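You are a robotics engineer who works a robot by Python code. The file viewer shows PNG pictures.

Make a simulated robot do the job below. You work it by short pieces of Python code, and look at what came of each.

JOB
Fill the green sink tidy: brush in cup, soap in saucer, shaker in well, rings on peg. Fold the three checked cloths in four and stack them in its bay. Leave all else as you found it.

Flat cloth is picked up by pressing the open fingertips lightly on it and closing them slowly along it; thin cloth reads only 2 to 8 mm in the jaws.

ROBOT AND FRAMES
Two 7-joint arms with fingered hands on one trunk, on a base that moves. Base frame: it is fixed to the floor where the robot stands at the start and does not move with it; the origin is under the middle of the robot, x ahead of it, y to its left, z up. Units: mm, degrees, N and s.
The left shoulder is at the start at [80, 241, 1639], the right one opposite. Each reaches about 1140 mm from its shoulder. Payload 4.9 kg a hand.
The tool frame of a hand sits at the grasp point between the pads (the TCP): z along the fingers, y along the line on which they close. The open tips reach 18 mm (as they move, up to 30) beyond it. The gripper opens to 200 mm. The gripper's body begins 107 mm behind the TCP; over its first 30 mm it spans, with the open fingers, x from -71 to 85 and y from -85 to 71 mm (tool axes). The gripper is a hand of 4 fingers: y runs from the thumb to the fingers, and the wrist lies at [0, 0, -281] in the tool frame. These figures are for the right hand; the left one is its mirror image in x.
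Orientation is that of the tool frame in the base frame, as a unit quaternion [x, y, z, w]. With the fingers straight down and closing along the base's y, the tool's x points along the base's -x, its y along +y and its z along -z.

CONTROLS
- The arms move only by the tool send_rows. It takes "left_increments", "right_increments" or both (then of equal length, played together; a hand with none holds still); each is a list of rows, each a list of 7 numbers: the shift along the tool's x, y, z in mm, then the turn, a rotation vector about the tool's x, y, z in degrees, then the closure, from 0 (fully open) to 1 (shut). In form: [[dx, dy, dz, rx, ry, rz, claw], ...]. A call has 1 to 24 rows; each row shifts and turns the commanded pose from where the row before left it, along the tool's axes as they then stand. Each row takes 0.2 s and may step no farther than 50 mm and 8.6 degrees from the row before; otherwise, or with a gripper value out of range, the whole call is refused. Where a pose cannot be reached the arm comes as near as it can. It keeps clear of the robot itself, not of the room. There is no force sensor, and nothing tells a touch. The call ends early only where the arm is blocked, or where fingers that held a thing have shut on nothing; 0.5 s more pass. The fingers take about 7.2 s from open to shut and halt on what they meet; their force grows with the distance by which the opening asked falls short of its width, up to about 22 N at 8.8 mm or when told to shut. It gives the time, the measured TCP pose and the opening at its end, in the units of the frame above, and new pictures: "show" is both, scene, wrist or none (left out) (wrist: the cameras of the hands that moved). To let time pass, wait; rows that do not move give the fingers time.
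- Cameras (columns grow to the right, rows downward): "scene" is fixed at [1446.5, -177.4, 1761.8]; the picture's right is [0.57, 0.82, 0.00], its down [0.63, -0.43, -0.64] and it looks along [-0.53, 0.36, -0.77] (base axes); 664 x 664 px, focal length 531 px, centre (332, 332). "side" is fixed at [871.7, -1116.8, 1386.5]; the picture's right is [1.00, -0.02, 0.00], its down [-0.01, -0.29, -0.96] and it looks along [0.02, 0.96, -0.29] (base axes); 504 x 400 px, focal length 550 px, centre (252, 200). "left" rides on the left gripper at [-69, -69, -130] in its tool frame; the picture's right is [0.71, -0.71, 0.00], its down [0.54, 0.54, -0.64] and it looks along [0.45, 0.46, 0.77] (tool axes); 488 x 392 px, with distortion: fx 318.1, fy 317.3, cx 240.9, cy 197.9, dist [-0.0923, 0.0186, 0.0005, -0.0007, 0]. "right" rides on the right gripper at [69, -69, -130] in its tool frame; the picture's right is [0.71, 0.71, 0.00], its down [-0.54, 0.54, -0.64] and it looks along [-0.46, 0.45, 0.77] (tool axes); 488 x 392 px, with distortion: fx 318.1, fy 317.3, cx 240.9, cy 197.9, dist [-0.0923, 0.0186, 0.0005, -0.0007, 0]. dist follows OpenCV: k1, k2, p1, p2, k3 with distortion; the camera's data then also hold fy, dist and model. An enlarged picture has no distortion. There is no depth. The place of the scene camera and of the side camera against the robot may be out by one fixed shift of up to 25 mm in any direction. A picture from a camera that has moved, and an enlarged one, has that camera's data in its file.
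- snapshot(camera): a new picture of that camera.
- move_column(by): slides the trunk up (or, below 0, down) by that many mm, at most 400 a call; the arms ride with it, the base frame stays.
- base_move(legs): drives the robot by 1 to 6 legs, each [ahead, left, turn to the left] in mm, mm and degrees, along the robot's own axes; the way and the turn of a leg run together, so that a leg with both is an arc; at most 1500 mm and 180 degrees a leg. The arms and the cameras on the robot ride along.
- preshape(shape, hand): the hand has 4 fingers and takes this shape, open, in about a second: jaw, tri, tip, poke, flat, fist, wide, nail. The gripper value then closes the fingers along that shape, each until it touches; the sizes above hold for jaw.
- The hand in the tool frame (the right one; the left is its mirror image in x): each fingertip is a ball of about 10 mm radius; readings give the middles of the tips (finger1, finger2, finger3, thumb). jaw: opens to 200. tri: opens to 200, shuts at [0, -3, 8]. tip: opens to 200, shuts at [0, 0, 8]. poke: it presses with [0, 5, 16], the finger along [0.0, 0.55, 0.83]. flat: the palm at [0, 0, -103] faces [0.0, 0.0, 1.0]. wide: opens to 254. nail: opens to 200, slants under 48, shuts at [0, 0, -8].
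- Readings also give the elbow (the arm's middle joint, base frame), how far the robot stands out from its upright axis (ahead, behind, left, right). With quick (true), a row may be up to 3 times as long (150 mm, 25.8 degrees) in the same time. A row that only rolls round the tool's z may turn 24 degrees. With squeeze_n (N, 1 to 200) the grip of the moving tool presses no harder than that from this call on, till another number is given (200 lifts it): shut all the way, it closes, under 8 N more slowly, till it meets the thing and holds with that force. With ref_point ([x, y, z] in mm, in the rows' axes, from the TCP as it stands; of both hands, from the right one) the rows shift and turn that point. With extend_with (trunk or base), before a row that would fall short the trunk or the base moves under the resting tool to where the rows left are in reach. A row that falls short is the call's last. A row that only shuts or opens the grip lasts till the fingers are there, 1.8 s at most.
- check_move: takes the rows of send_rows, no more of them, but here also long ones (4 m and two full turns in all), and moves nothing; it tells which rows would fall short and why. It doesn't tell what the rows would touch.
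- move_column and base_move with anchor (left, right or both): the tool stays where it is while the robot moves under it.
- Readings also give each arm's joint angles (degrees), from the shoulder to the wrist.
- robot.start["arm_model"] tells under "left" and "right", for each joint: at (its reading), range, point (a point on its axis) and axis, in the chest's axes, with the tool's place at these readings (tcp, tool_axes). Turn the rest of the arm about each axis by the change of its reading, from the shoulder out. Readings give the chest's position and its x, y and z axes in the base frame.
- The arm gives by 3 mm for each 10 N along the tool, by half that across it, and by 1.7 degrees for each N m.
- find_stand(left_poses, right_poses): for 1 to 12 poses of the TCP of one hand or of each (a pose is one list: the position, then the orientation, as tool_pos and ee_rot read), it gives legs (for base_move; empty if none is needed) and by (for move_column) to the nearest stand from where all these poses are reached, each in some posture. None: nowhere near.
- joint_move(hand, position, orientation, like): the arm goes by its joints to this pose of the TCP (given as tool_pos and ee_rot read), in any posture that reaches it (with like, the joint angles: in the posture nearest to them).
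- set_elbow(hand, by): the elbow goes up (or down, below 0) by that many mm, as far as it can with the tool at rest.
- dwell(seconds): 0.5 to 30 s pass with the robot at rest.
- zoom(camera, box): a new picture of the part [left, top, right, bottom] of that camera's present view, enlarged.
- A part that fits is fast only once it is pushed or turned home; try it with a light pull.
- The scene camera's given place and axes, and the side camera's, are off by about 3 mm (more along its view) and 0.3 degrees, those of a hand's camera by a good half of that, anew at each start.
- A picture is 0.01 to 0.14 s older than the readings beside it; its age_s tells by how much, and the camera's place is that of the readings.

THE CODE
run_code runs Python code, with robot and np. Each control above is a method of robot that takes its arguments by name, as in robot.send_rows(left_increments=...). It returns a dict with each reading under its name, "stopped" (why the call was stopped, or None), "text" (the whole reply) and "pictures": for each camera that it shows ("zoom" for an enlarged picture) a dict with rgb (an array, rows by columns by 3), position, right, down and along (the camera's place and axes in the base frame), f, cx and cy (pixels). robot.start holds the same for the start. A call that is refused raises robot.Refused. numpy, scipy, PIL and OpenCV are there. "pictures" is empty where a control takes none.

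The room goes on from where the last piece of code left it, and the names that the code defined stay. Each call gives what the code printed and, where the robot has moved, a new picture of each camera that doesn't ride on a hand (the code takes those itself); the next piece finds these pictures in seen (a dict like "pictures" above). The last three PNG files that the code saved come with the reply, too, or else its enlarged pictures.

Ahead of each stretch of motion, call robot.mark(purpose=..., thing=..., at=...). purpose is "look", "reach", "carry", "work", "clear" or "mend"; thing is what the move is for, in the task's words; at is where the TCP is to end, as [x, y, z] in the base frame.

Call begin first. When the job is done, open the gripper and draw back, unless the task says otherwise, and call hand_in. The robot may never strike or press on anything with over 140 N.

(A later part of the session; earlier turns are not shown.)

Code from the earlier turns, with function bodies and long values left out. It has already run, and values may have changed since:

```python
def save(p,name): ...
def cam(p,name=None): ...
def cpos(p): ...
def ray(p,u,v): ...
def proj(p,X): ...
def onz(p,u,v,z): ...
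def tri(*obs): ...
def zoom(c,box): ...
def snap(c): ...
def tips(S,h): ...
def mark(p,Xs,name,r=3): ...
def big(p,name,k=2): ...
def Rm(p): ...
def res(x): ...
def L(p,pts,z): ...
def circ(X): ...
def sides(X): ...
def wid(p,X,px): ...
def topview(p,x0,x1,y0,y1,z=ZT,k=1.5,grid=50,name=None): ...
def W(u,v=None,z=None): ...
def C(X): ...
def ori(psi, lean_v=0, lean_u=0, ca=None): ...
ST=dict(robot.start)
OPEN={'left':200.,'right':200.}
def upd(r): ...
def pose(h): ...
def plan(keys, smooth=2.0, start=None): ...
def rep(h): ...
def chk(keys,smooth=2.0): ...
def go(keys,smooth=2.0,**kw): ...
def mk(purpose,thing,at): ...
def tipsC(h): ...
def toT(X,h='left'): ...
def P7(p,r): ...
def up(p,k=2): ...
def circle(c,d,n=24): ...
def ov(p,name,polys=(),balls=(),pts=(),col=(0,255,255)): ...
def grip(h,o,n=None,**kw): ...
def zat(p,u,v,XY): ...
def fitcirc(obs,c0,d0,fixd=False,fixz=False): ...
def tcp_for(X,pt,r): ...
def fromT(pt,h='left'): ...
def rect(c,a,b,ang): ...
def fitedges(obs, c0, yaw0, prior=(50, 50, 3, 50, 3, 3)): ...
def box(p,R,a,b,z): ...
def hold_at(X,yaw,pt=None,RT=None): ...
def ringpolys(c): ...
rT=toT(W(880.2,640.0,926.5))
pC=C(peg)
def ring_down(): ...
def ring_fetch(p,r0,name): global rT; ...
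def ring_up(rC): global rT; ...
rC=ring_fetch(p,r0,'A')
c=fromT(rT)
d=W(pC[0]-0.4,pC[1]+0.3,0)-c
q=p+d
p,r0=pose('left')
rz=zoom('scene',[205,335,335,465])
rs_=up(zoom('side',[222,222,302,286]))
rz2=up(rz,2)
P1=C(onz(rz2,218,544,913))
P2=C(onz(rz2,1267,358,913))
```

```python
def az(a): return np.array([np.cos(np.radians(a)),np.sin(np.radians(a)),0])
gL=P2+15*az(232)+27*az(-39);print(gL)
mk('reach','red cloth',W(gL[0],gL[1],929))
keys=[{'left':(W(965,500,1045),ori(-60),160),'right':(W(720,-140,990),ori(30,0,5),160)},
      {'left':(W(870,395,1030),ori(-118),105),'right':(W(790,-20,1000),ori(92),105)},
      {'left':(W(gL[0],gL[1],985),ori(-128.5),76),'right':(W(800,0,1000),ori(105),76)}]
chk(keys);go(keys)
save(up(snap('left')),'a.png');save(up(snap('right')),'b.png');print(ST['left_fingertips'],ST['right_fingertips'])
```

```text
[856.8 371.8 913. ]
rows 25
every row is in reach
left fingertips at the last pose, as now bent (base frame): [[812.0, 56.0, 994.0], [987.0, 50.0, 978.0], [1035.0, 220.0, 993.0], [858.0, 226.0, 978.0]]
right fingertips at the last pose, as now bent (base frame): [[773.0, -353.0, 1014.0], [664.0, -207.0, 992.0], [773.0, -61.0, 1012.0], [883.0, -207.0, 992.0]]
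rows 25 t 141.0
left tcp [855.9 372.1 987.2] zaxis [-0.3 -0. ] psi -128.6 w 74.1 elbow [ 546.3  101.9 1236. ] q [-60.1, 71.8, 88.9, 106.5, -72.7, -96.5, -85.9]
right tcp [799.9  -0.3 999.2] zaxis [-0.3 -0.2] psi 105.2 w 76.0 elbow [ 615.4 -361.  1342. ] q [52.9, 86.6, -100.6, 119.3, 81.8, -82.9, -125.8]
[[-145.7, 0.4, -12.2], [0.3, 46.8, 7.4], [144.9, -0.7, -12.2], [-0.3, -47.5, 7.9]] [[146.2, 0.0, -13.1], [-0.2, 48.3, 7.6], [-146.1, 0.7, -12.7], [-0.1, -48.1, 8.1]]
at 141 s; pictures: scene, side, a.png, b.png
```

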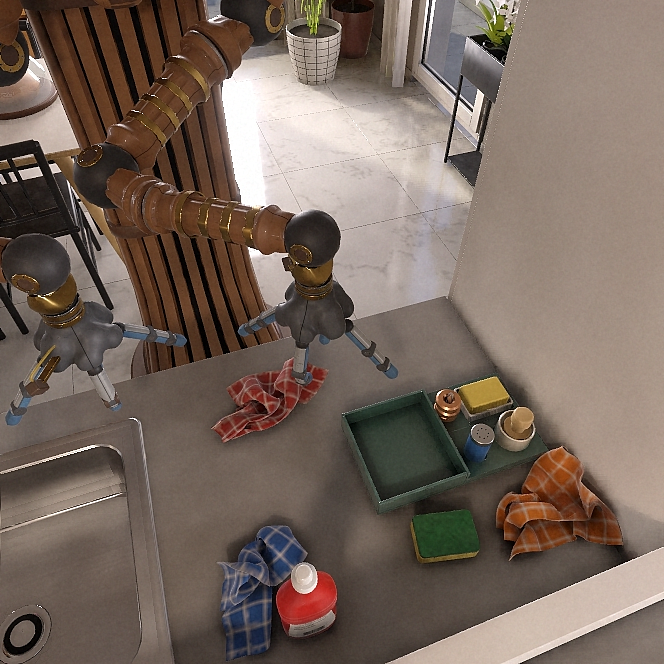

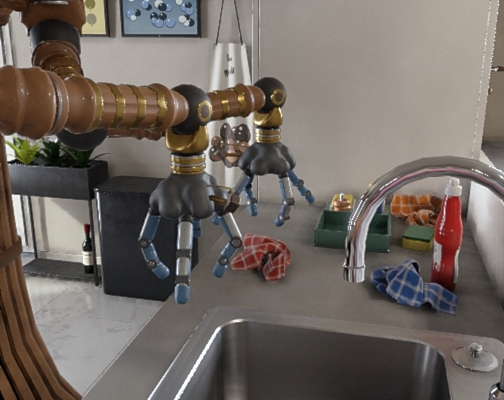

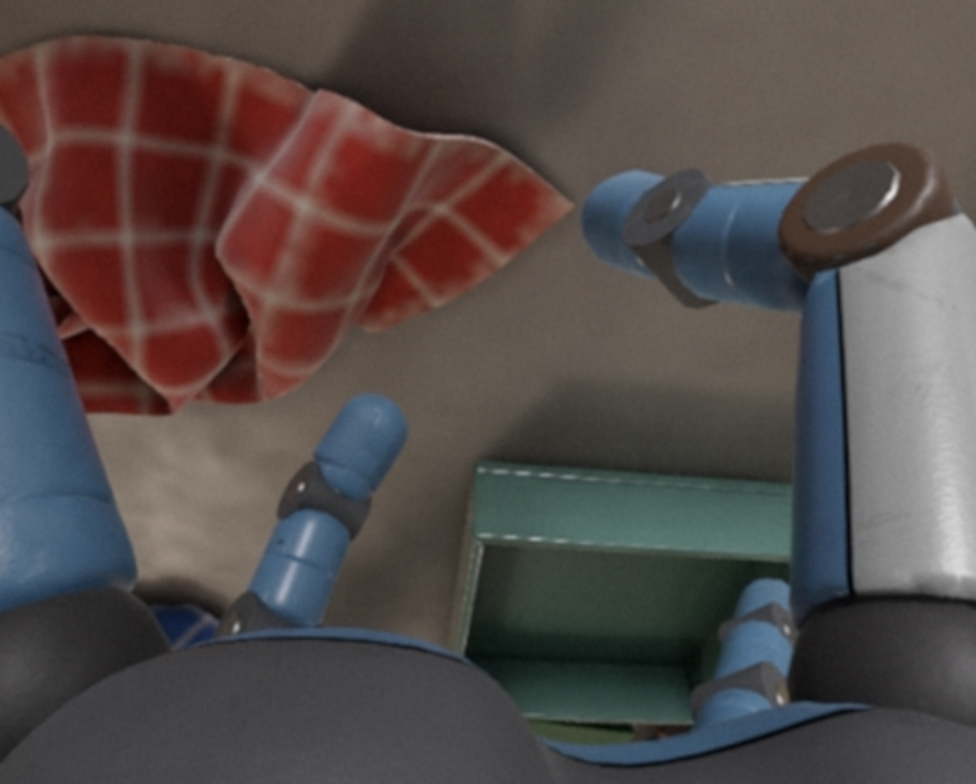

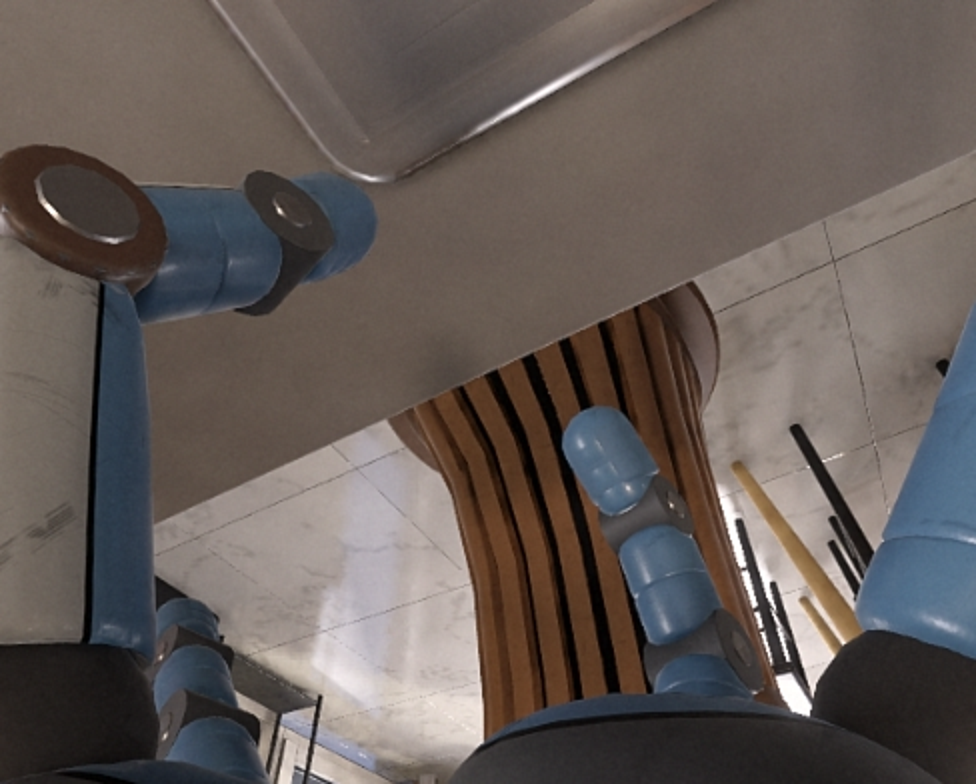

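```python
b1=up(snap('left'))
def T3(*o): 
    X,e=tri(*o);print(C(X),e);return C(X)
P2=T3((rz2,1267,358),(b1,572,204))
l1=T3((rz2,1110,315),(b1,505,152));l2=T3((rz2,1053,433),(b1,440,209));l3=T3((rz2,1205,483),(b1,503,262));l4=T3((rz2,1122,605),(b1,438,305));l5=T3((rz2,995,247),(b1,437,136));l6=T3((rz2,978,372),(b1,392,222))
for q,qq in [((840,340),(305,208)),((822,460),(272,302))]: T3((rz2,*q),(b1,*qq))
```

```text
[842.6 401.5 909.5] [0.1, 0.1]
[825.9 375.5 914. ] [0.7, 0.7]
[848.1 356.5 912.7] [0.5, 0.5]
[867.  380.8 910.2] [0.3, 0.3]
[887.9 358.  909.7] [1.0, 1.0]
[817.1 354.9 933.8] [0.1, 0.1]
[844.7 343.  934.2] [0.0, 0.0]
[837.4 319.1 945.9] [0.3, 0.3]
[866.4 308.1 951.4] [0.8, 0.8]
at 141 s; pictures: none, as the robot has not moved
```

```python
gL=P2+15*az(233)+27*az(-40);print(gL)
go([{'left':(W(gL[0],gL[1],945),ori(-129),40),'v':15},{'left':(W(gL[0],gL[1],929),ori(-129),38),'v':6}])
print(ST['left_fingertips']);save(up(zoom('left',[130,60,370,290])),'a.png')
grip('left',0);rep('left')
save(up(zoom('left',[130,60,370,290])),'b.png');save(up(zoom('side',[225,195,325,275])),'c.png')
```

```text
[854.2 372.2 909.5]
rows 12 t 143.9
left tcp [853.9 372.5 929.4] zaxis [-0.  -0.2] psi -129.1 w 38.6 elbow [ 536.7  106.5 1210. ] q [-60.8, 68.6, 93.5, 104.7, -68.1, -92.3, -85.2]
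[[-145.9, -0.1, -12.1], [0.3, 26.6, 7.4], [146.4, 0.4, -14.1], [-0.8, -28.0, 8.8]]
grip None 146.2 0.0 [[-131.8, 0.3, -2.7], [-0.3, 10.2, 9.8], [133.5, -0.5, -3.6], [0.2, -10.2, 9.8]]
left tcp [853.9 371.9 931.1] zaxis [ 0.1 -0.1] psi -129.1 w 0.0 elbow [ 536.7  106.5 1211. ] q [-60.8, 68.7, 93.4, 104.6, -68.2, -92.4, -85.1]
at 147 s; pictures: scene, side, a.png, b.png, c.png
```

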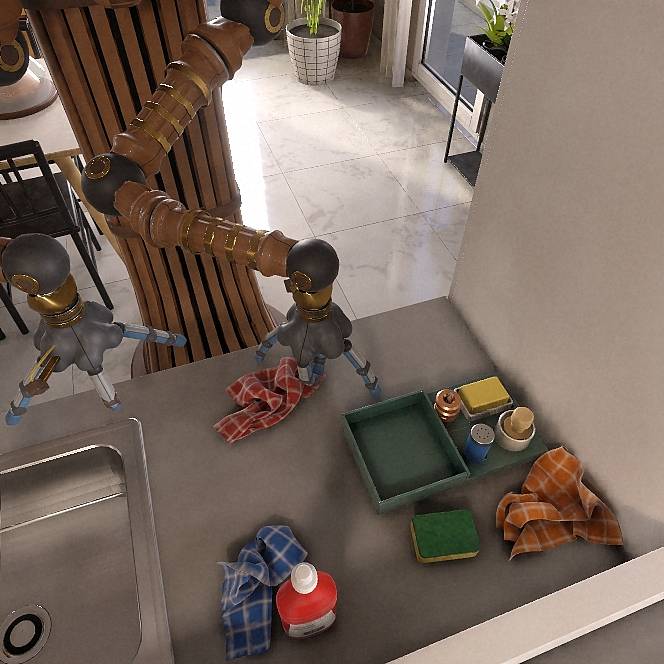

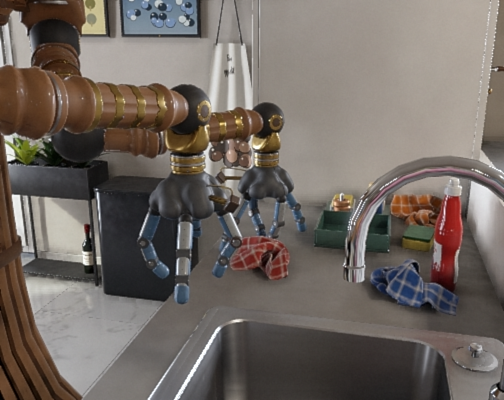

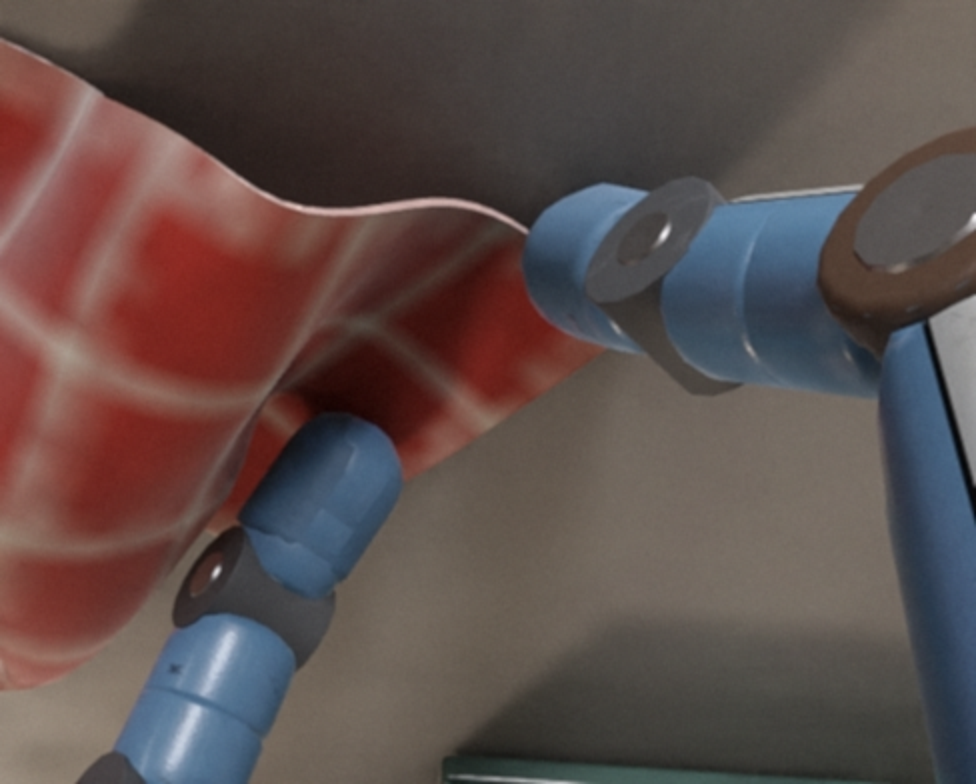

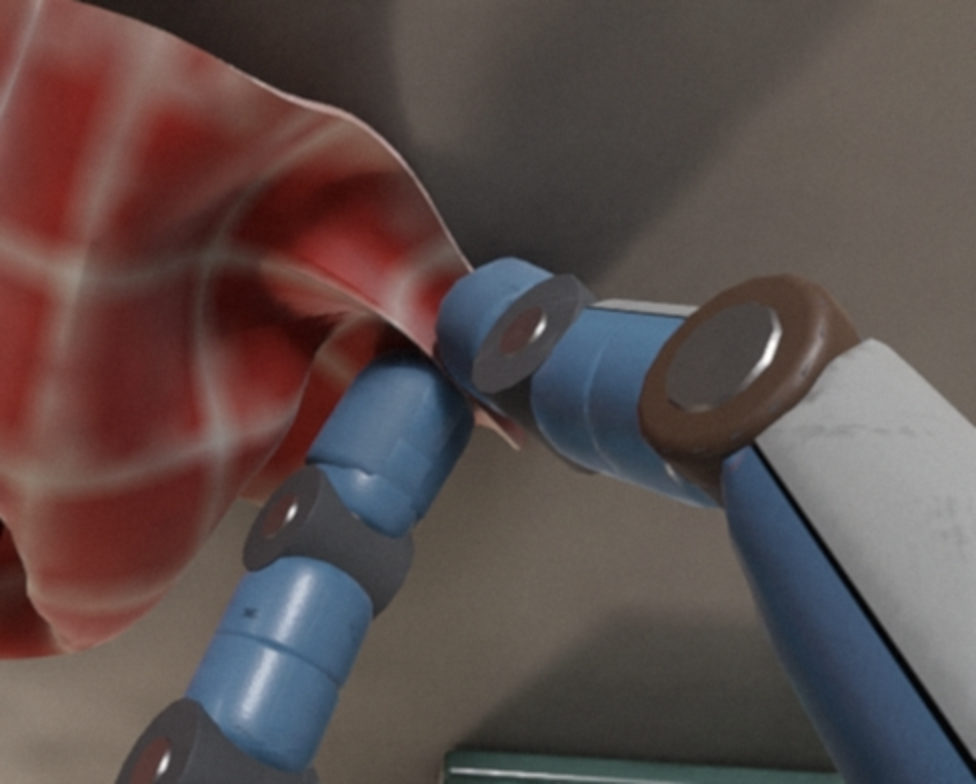

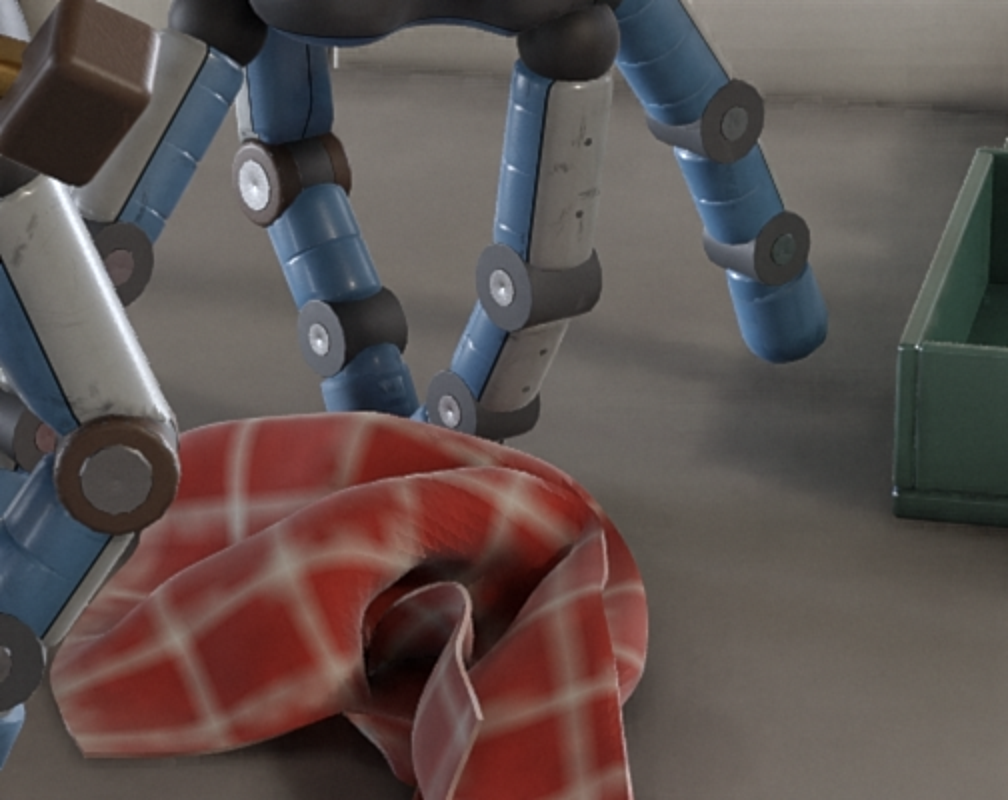

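```python
mk('work','red cloth',W(830,465,965))
go([{'left':(W(gL[0],gL[1]+3,950),ori(-125),None),'v':12},{'left':(W(830,465,965),ori(-78),None),'v':20}])
print(ST['left_fingertips'])
b1=up(snap('left'));b2=up(zoom('scene',[210,300,390,480]));b3=up(zoom('side',[205,170,345,290]))
save(b1,'a.png');save(b2,'b.png');save(b3,'c.png')
```

```text
rows 10 t 149.5
left tcp [829.9 465.4 961.9] zaxis [-0.  -0.3] psi -78.1 w 0.0 elbow [ 587.7  132.6 1249. ] q [-53.1, 73.9, 95.3, 110.7, -72.8, -91.2, -48.2]
[[-116.3, 0.0, 6.1], [-1.1, 10.3, 9.0], [115.0, -0.3, 5.8], [0.2, -10.2, 9.8]]
at 150 s; pictures: scene, side, a.png, b.png, c.png
```

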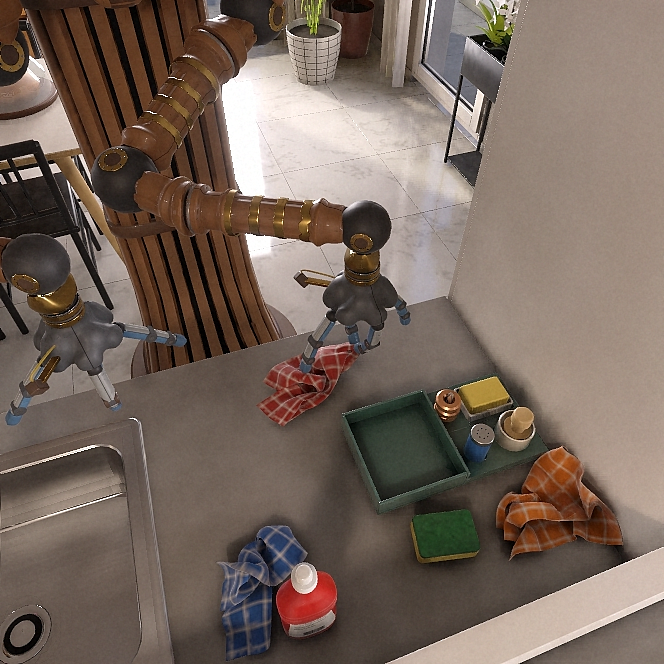

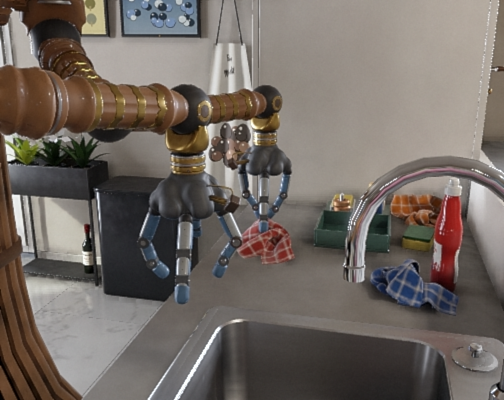

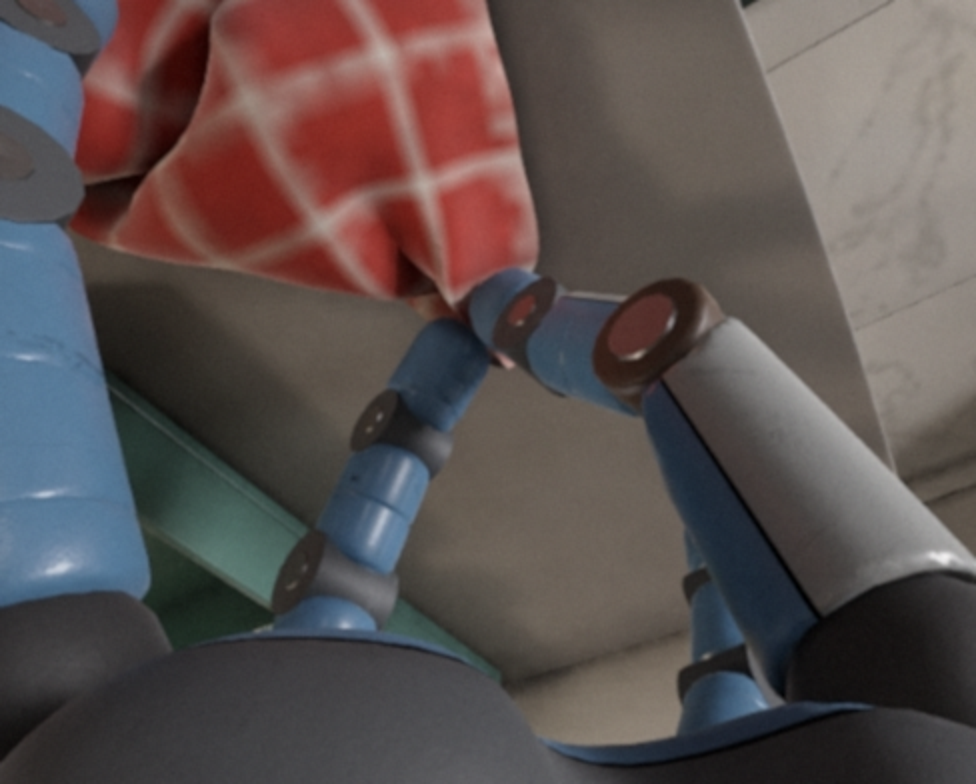

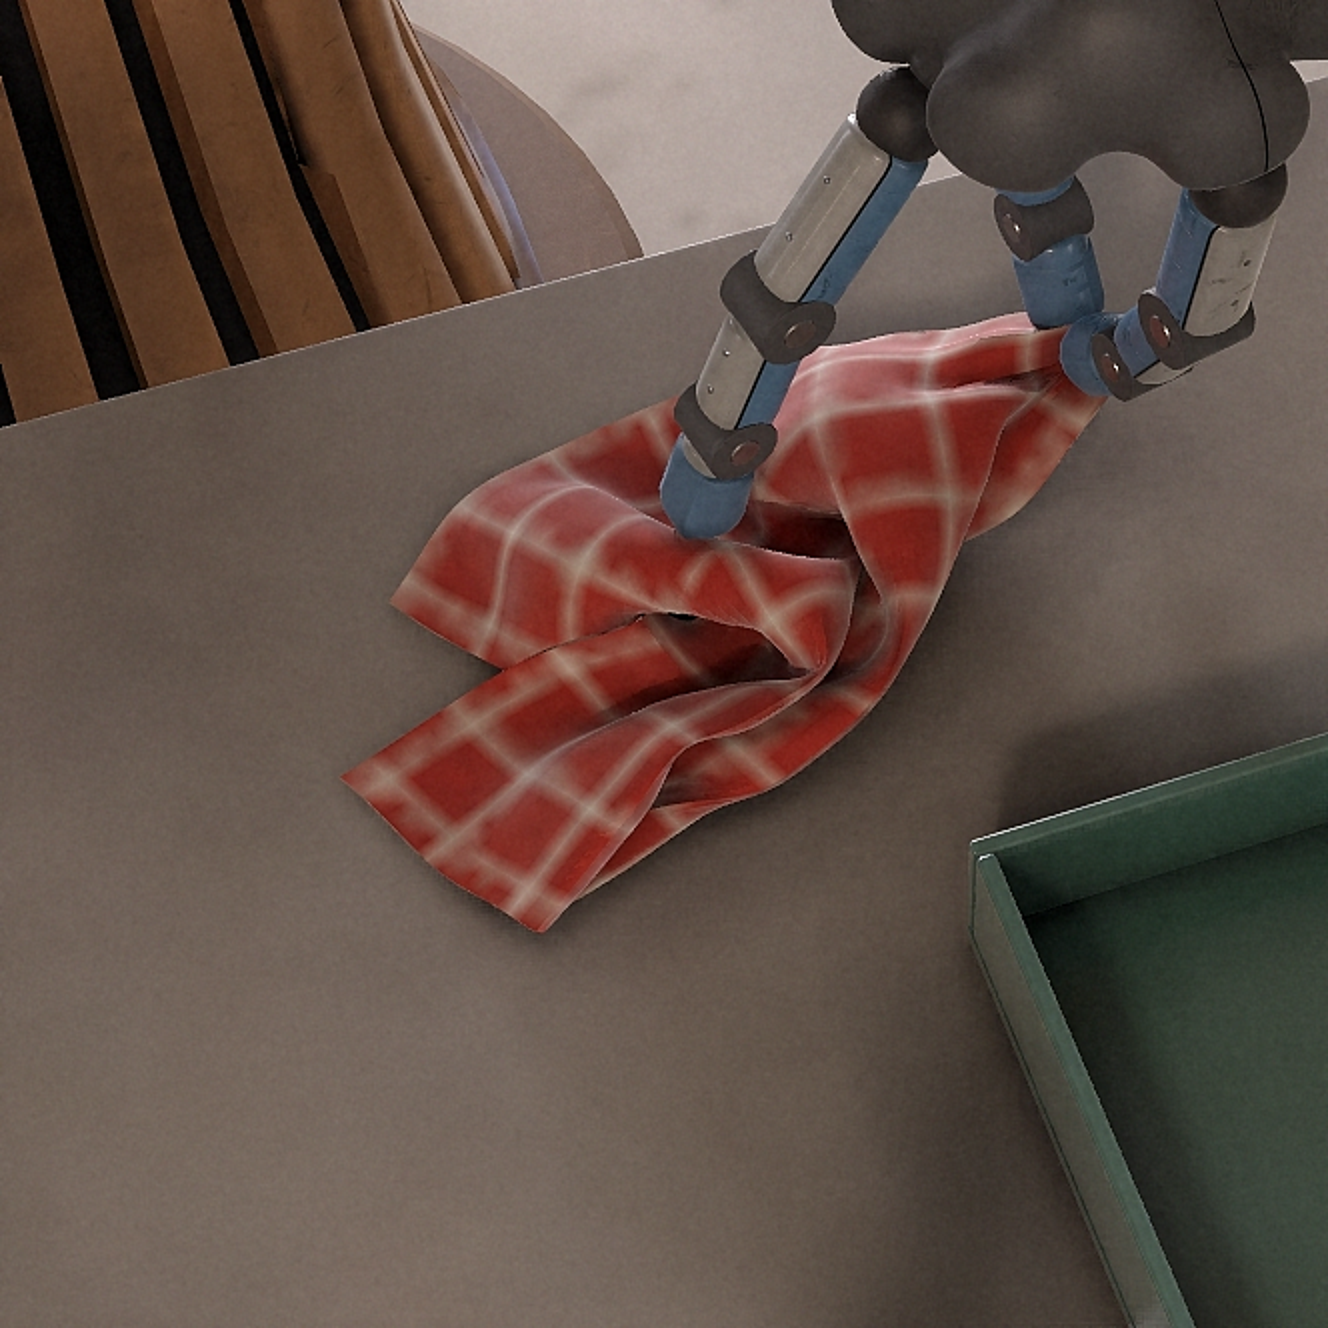

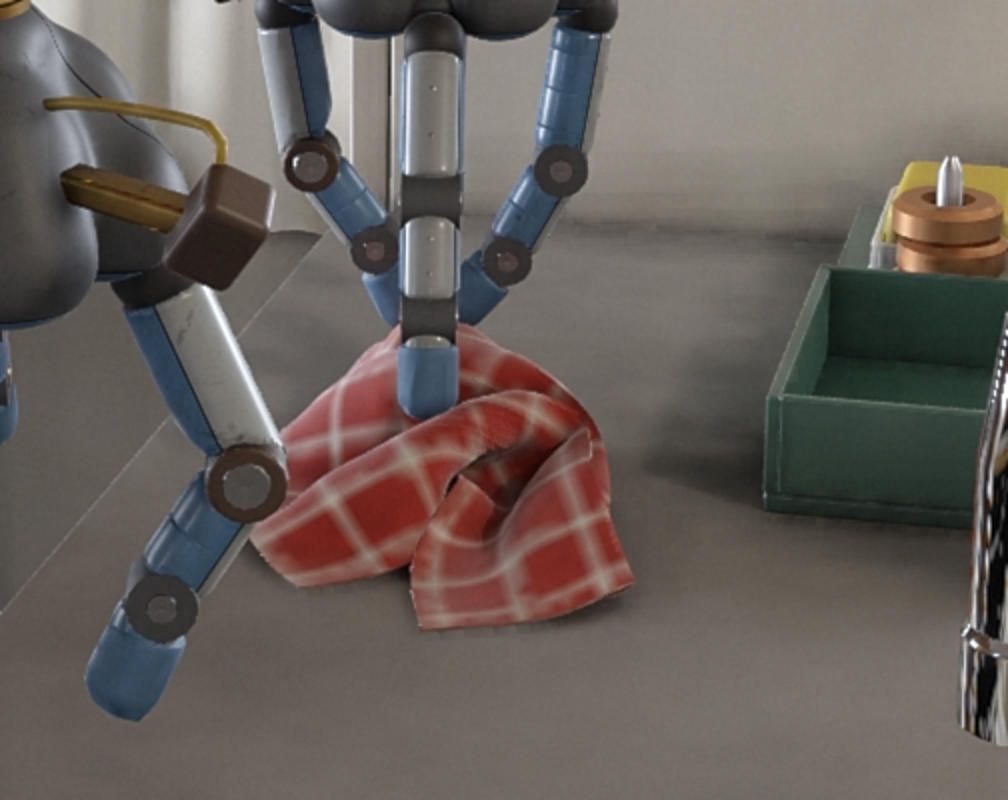

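```python
P1=T3((b2,390,602),(b3,298,585));T3((b2,343,776),(b3,421,629));T3((b2,543,932),(b3,634,583))
e1=C(onz(b2,455,507,915));e2=C(onz(b2,487,645,914));e3=C(onz(b2,503,668,913));print(e1,e2,e3)
for e in(e1,e3): d=e-P1;print(np.degrees(np.arctan2(d[1],d[0])),np.linalg.norm(d))
T3((b2,513,531),(b3,332,497));T3((b2,578,565),(b3,405,460));T3((b2,487,643),(b3,375,563))
```

```text
[828.  269.8 912. ] [0.2, 0.2]
[876.3 244.9 911.6] [0.1, 0.1]
[941.6 280.1 920.5] [0.2, 0.2]
[806.  293.7 915. ] [851.1 290.2 914. ] [858.8 292.3 913. ]
132.43748477161492 32.62642477357924
36.181539983148284 38.214337869859406
[830.8 304.3 931.5] [0.2, 0.2]
[854.3 315.9 943. ] [0.2, 0.2]
[850.1 290.4 914. ] [0.4, 0.4]
at 150 s; pictures: none, as the robot has not moved
```

```python
gR=P1+13*az(131)+21*az(40);print(gR)
mk('reach','red cloth',W(gR[0],gR[1],929))
keys=[{'right':(W(gR[0]-5,gR[1]-40,995),ori(125),45)},{'right':(W(gR[0],gR[1],968),ori(130),32),'v':20}]
chk(keys);go(keys)
b1=up(zoom('right',[130,60,370,290]));ov(b1,'a.png',pts=[W(P1),W(gR[0],gR[1],913)+W(25*az(40)),W(gR[0],gR[1],913)-W(25*az(40))])
```

```text
[835.5 293.1 912. ]
rows 11
every row is in reach
right fingertips at the last pose, as now bent (base frame): [[945.0, -65.0, 982.0], [840.0, 47.0, 960.0], [822.0, 200.0, 981.0], [927.0, 87.0, 961.0]]
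rows 11 t 153.0
right tcp [835.7 293.7 969.2] zaxis [0.5 0.1] psi 129.9 w 32.4 elbow [ 743.  -103.2 1314. ] q [15.3, 83.0, -98.9, 95.8, 81.4, -82.1, -136.3]
at 153 s; pictures: scene, side, a.png
```

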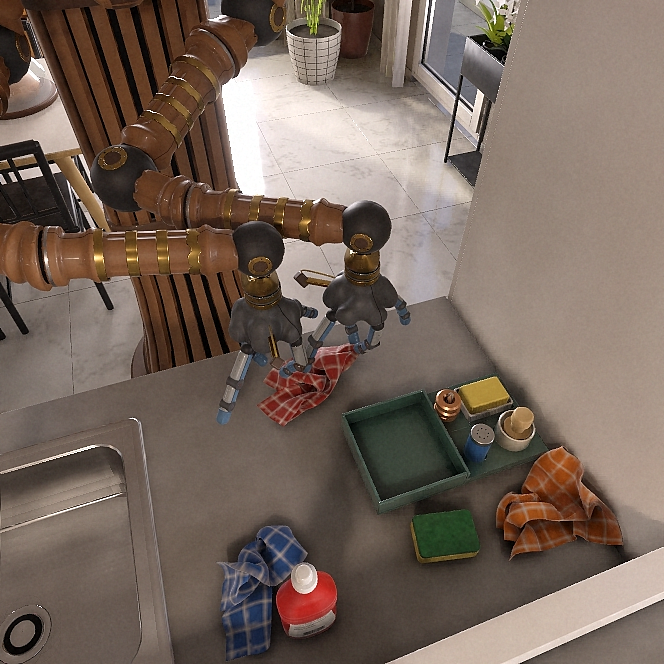

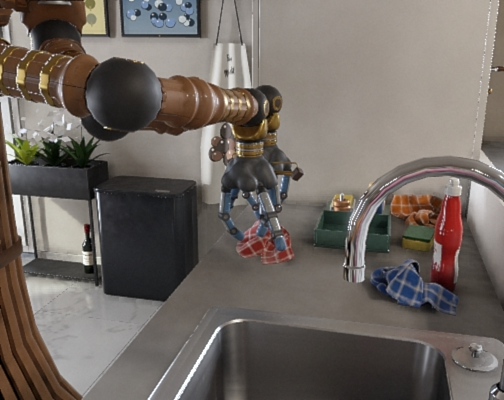

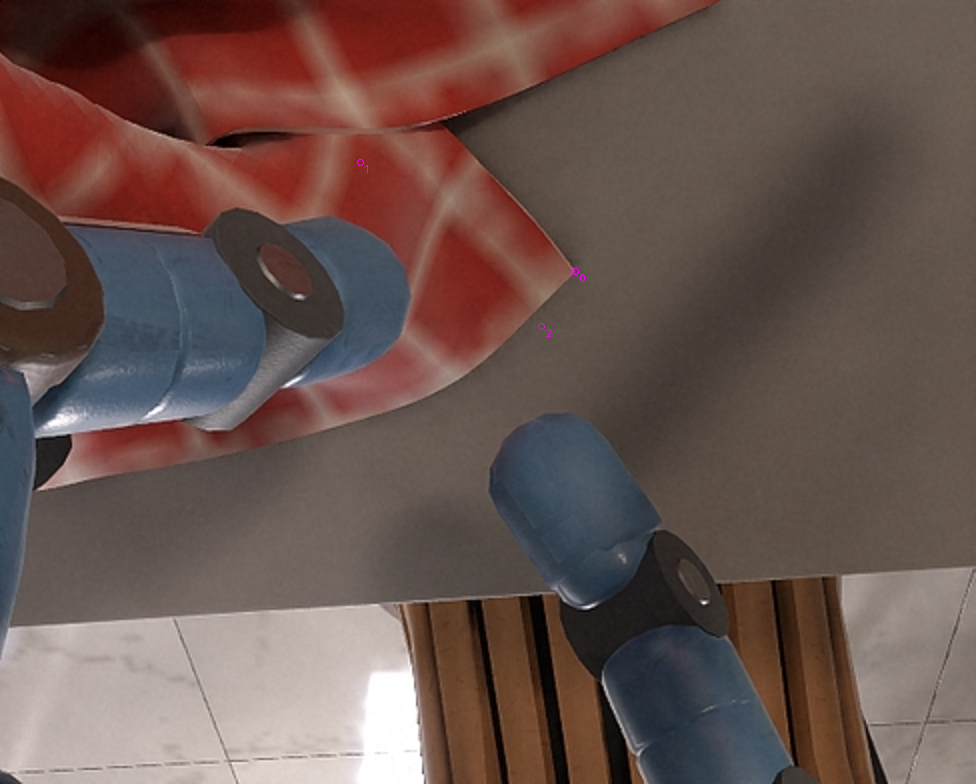

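```python
gR=P1+14*az(131)+21*az(40)
go([{'right':(W(gR[0],gR[1],942),ori(130),32),'v':10},{'right':(W(gR[0],gR[1],929.5),ori(130),32),'v':6}])
save(up(zoom('right',[130,60,370,290])),'a.png')
grip('right',0);rep('right');print(ST['left_fingertips'])
save(up(zoom('right',[130,60,370,290])),'b.png')
```

```text
rows 7 t 157.6
right tcp [834.5 293.7 930.3] zaxis [-0.   0.3] psi 129.7 w 32.8 elbow [ 740.3 -100.8 1294. ] q [15.0, 80.5, -101.2, 94.0, 79.5, -79.5, -137.1]
grip None 160.2 5.5 [[131.6, -0.5, -2.3], [-0.4, 6.1, 5.5], [-130.2, -0.2, -0.5], [0.3, -7.7, 5.5]]
right tcp [834.6 293.8 929.1] zaxis [-0.   0.3] psi 129.9 w 5.5 elbow [ 740.3 -100.8 1293. ] q [15.0, 80.5, -101.3, 93.8, 79.5, -79.5, -137.2]
[[-116.3, 0.0, 6.1], [-2.5, 8.8, 8.0], [115.0, -0.3, 5.8], [0.1, -10.2, 9.8]]
at 160 s; pictures: scene, side, a.png, b.png
```

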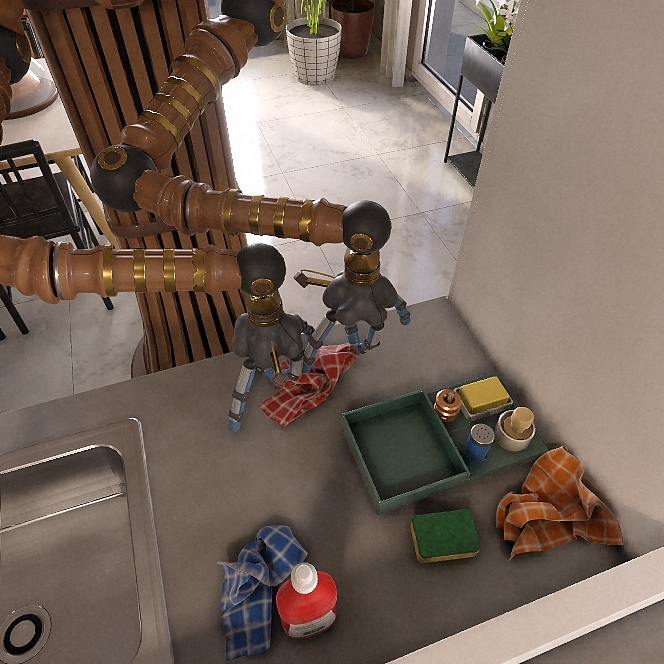

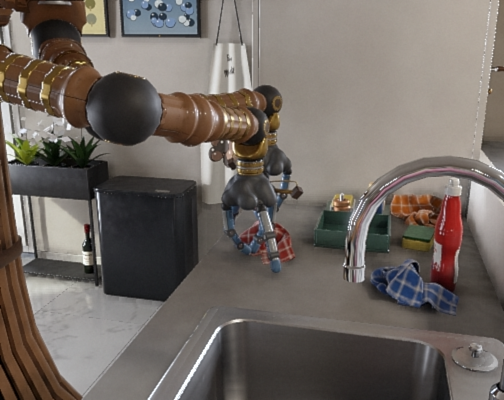

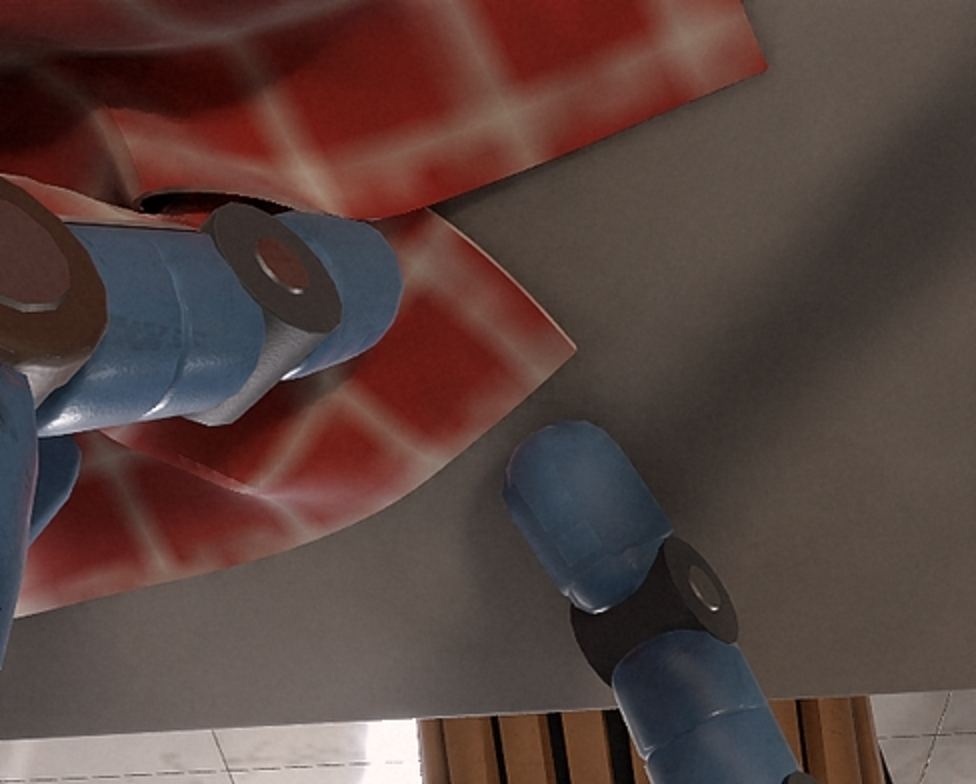

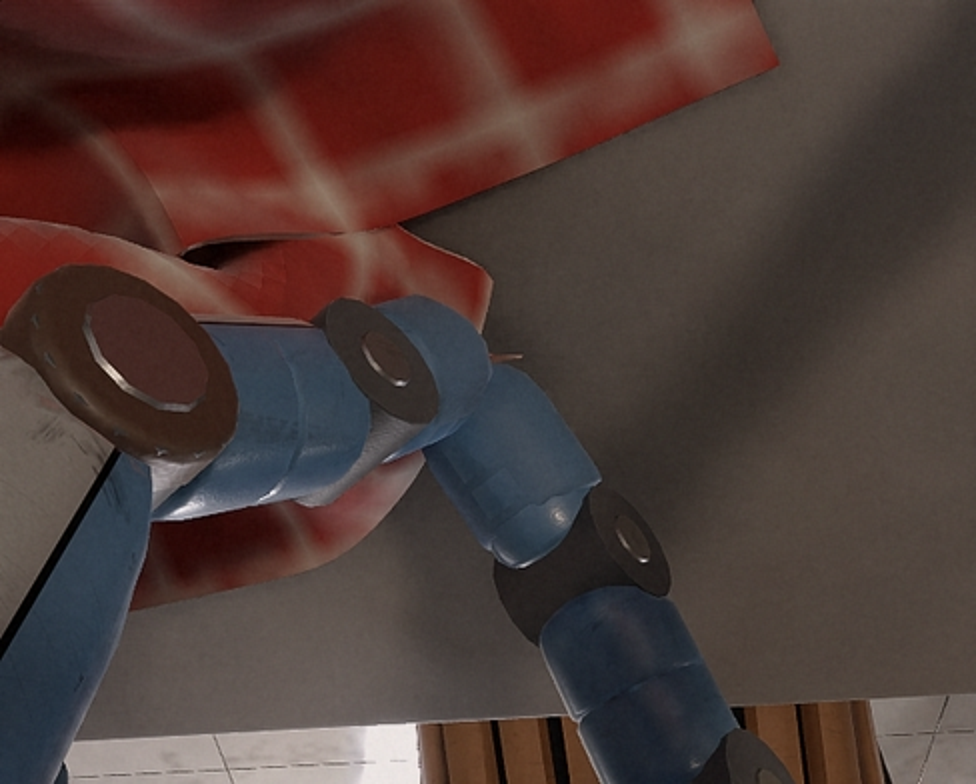

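```python
mk('work','red cloth',W(830,215,1200))
keys=[{'right':(W(833,285,965),ori(125),None),'left':(W(830,465,975),ori(-78),None),'v':14},
      {'right':(W(830,215,1060),ori(106),None),'left':(W(830,415,1060),ori(-78),None),'v':35},
      {'right':(W(830,112,1195),ori(102),None),'left':(W(830,320,1195),ori(-78),None),'v':35}]
chk(keys);go(keys);print(ST['left_fingertips'],ST['right_fingertips'])
b2=up(zoom('scene',[60,200,360,500]));b3=up(zoom('side',[130,80,390,320]))
save(b2,'b.png');save(b3,'c.png')
```

```text
rows 13
every row is in reach
left fingertips at the last pose, as now bent (base frame): [[880.0, -22.0, 1189.0], [894.0, 91.0, 1187.0], [891.0, 209.0, 1189.0], [875.0, 94.0, 1185.0]]
right fingertips at the last pose, as now bent (base frame): [[826.0, -229.0, 1193.0], [826.0, -106.0, 1190.0], [839.0, 19.0, 1192.0], [839.0, -106.0, 1190.0]]
STOPPED stopped in row 6 (right hand): the held thing left the tool; the commanded pose is now the measured one
rows 13 t 162.2
left tcp [ 830.5  437.6 1020.1] zaxis [0.2 0. ] psi -77.8 w 0.0 elbow [ 577.6  112.3 1280. ] q [-55.9, 77.7, 90.7, 112.8, -78.1, -94.2, -46.2]
right tcp [ 831.5  248.1 1014.9] zaxis [ 0. -0.] psi 115.2 w 0.0 elbow [ 736.8 -149.4 1337. ] q [21.3, 85.6, -96.1, 101.8, 84.2, -85.1, -122.3]
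[[-116.3, 0.0, 6.1], [-2.5, 8.8, 8.0], [115.0, -0.3, 5.8], [0.1, -10.2, 9.8]] [[141.1, -0.2, -8.6], [0.0, 7.7, 7.7], [-140.5, -0.2, -9.5], [-0.4, -7.8, 9.5]]
at 163 s; pictures: scene, side, b.png, c.png
```

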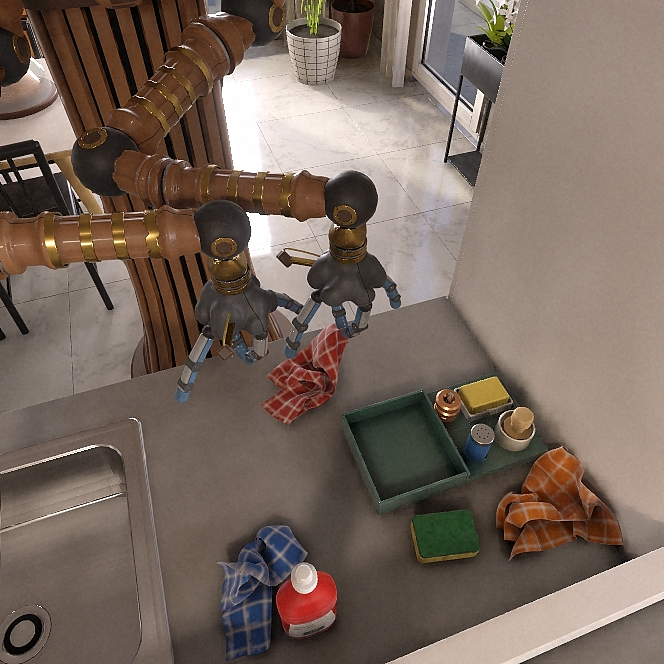

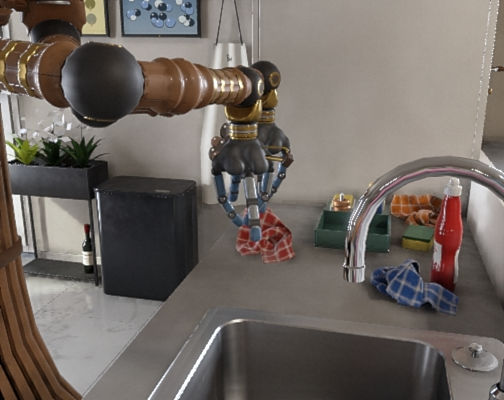

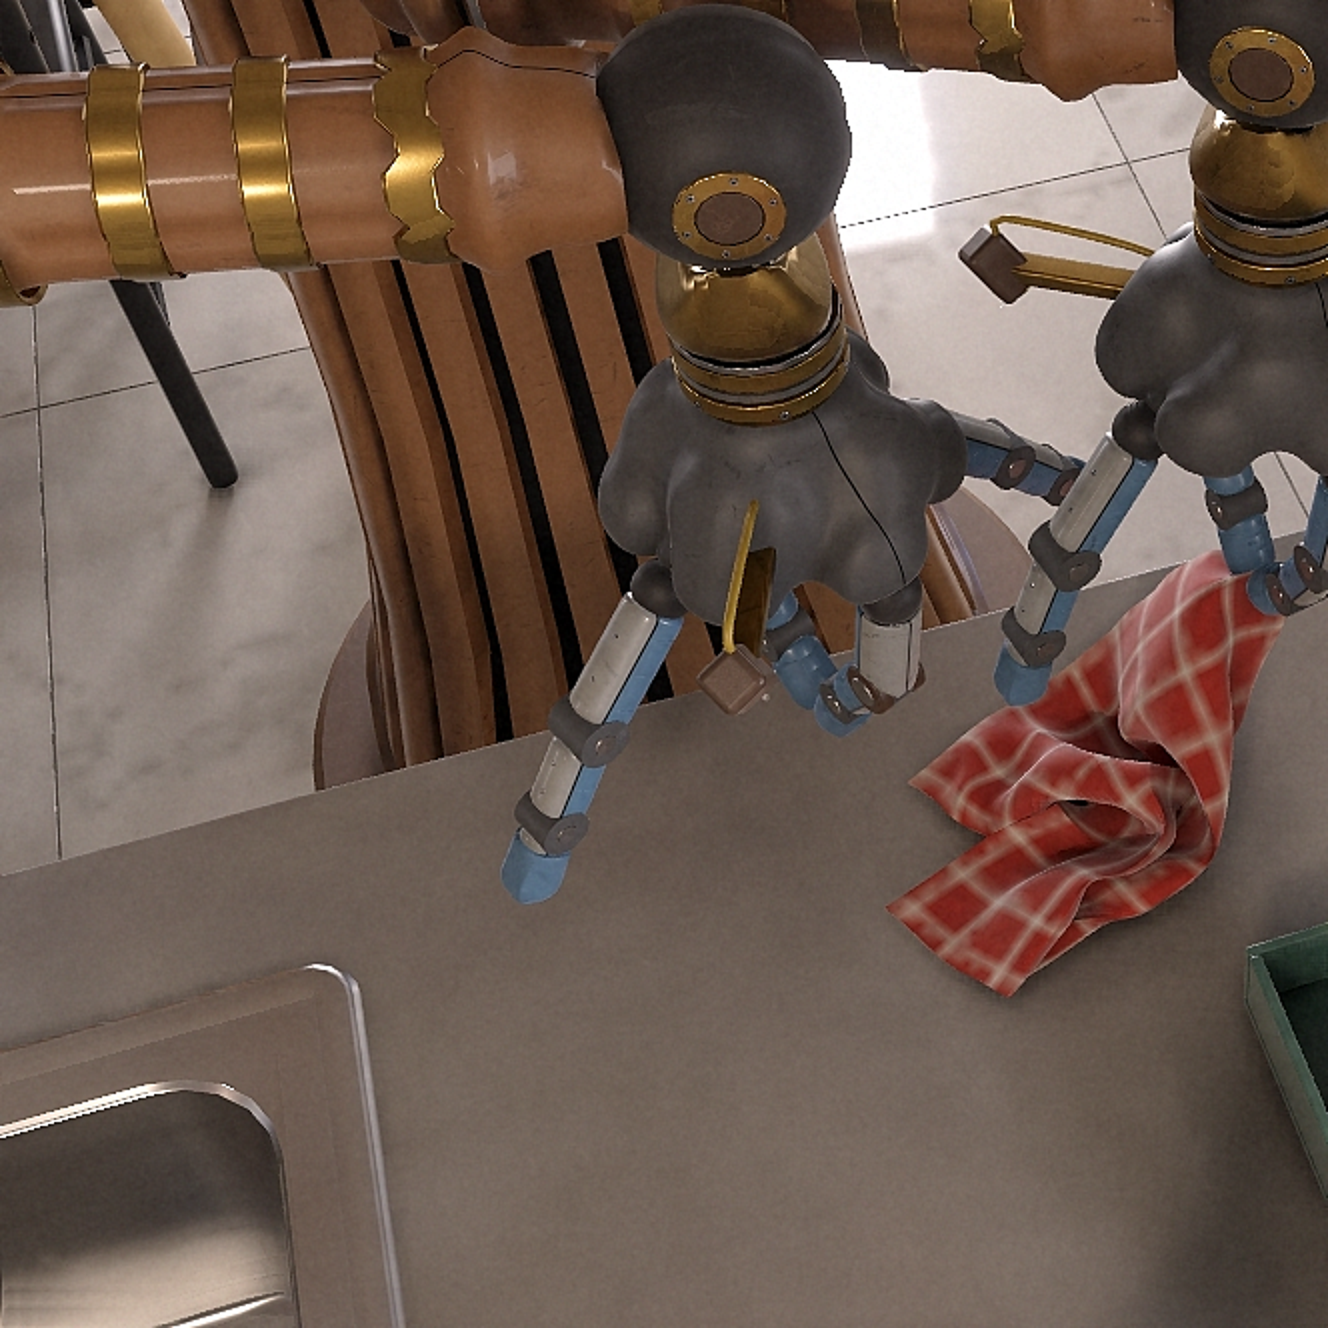

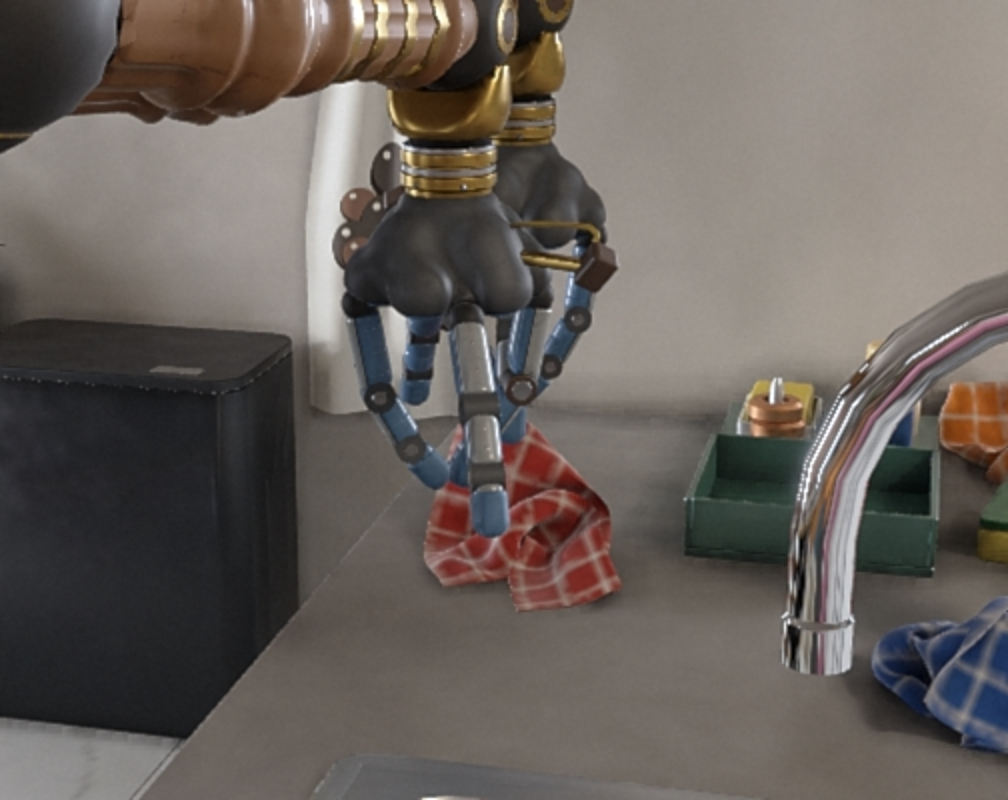

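```python
b1=up(snap('right'));b2=up(zoom('scene',[245,320,365,440]));b3=up(zoom('side',[220,200,310,272]))
save(b1,'a.png');save(b2,'b.png');save(b3,'c.png')
```

```text
at 165 s; pictures: a.png, b.png, c.png
```

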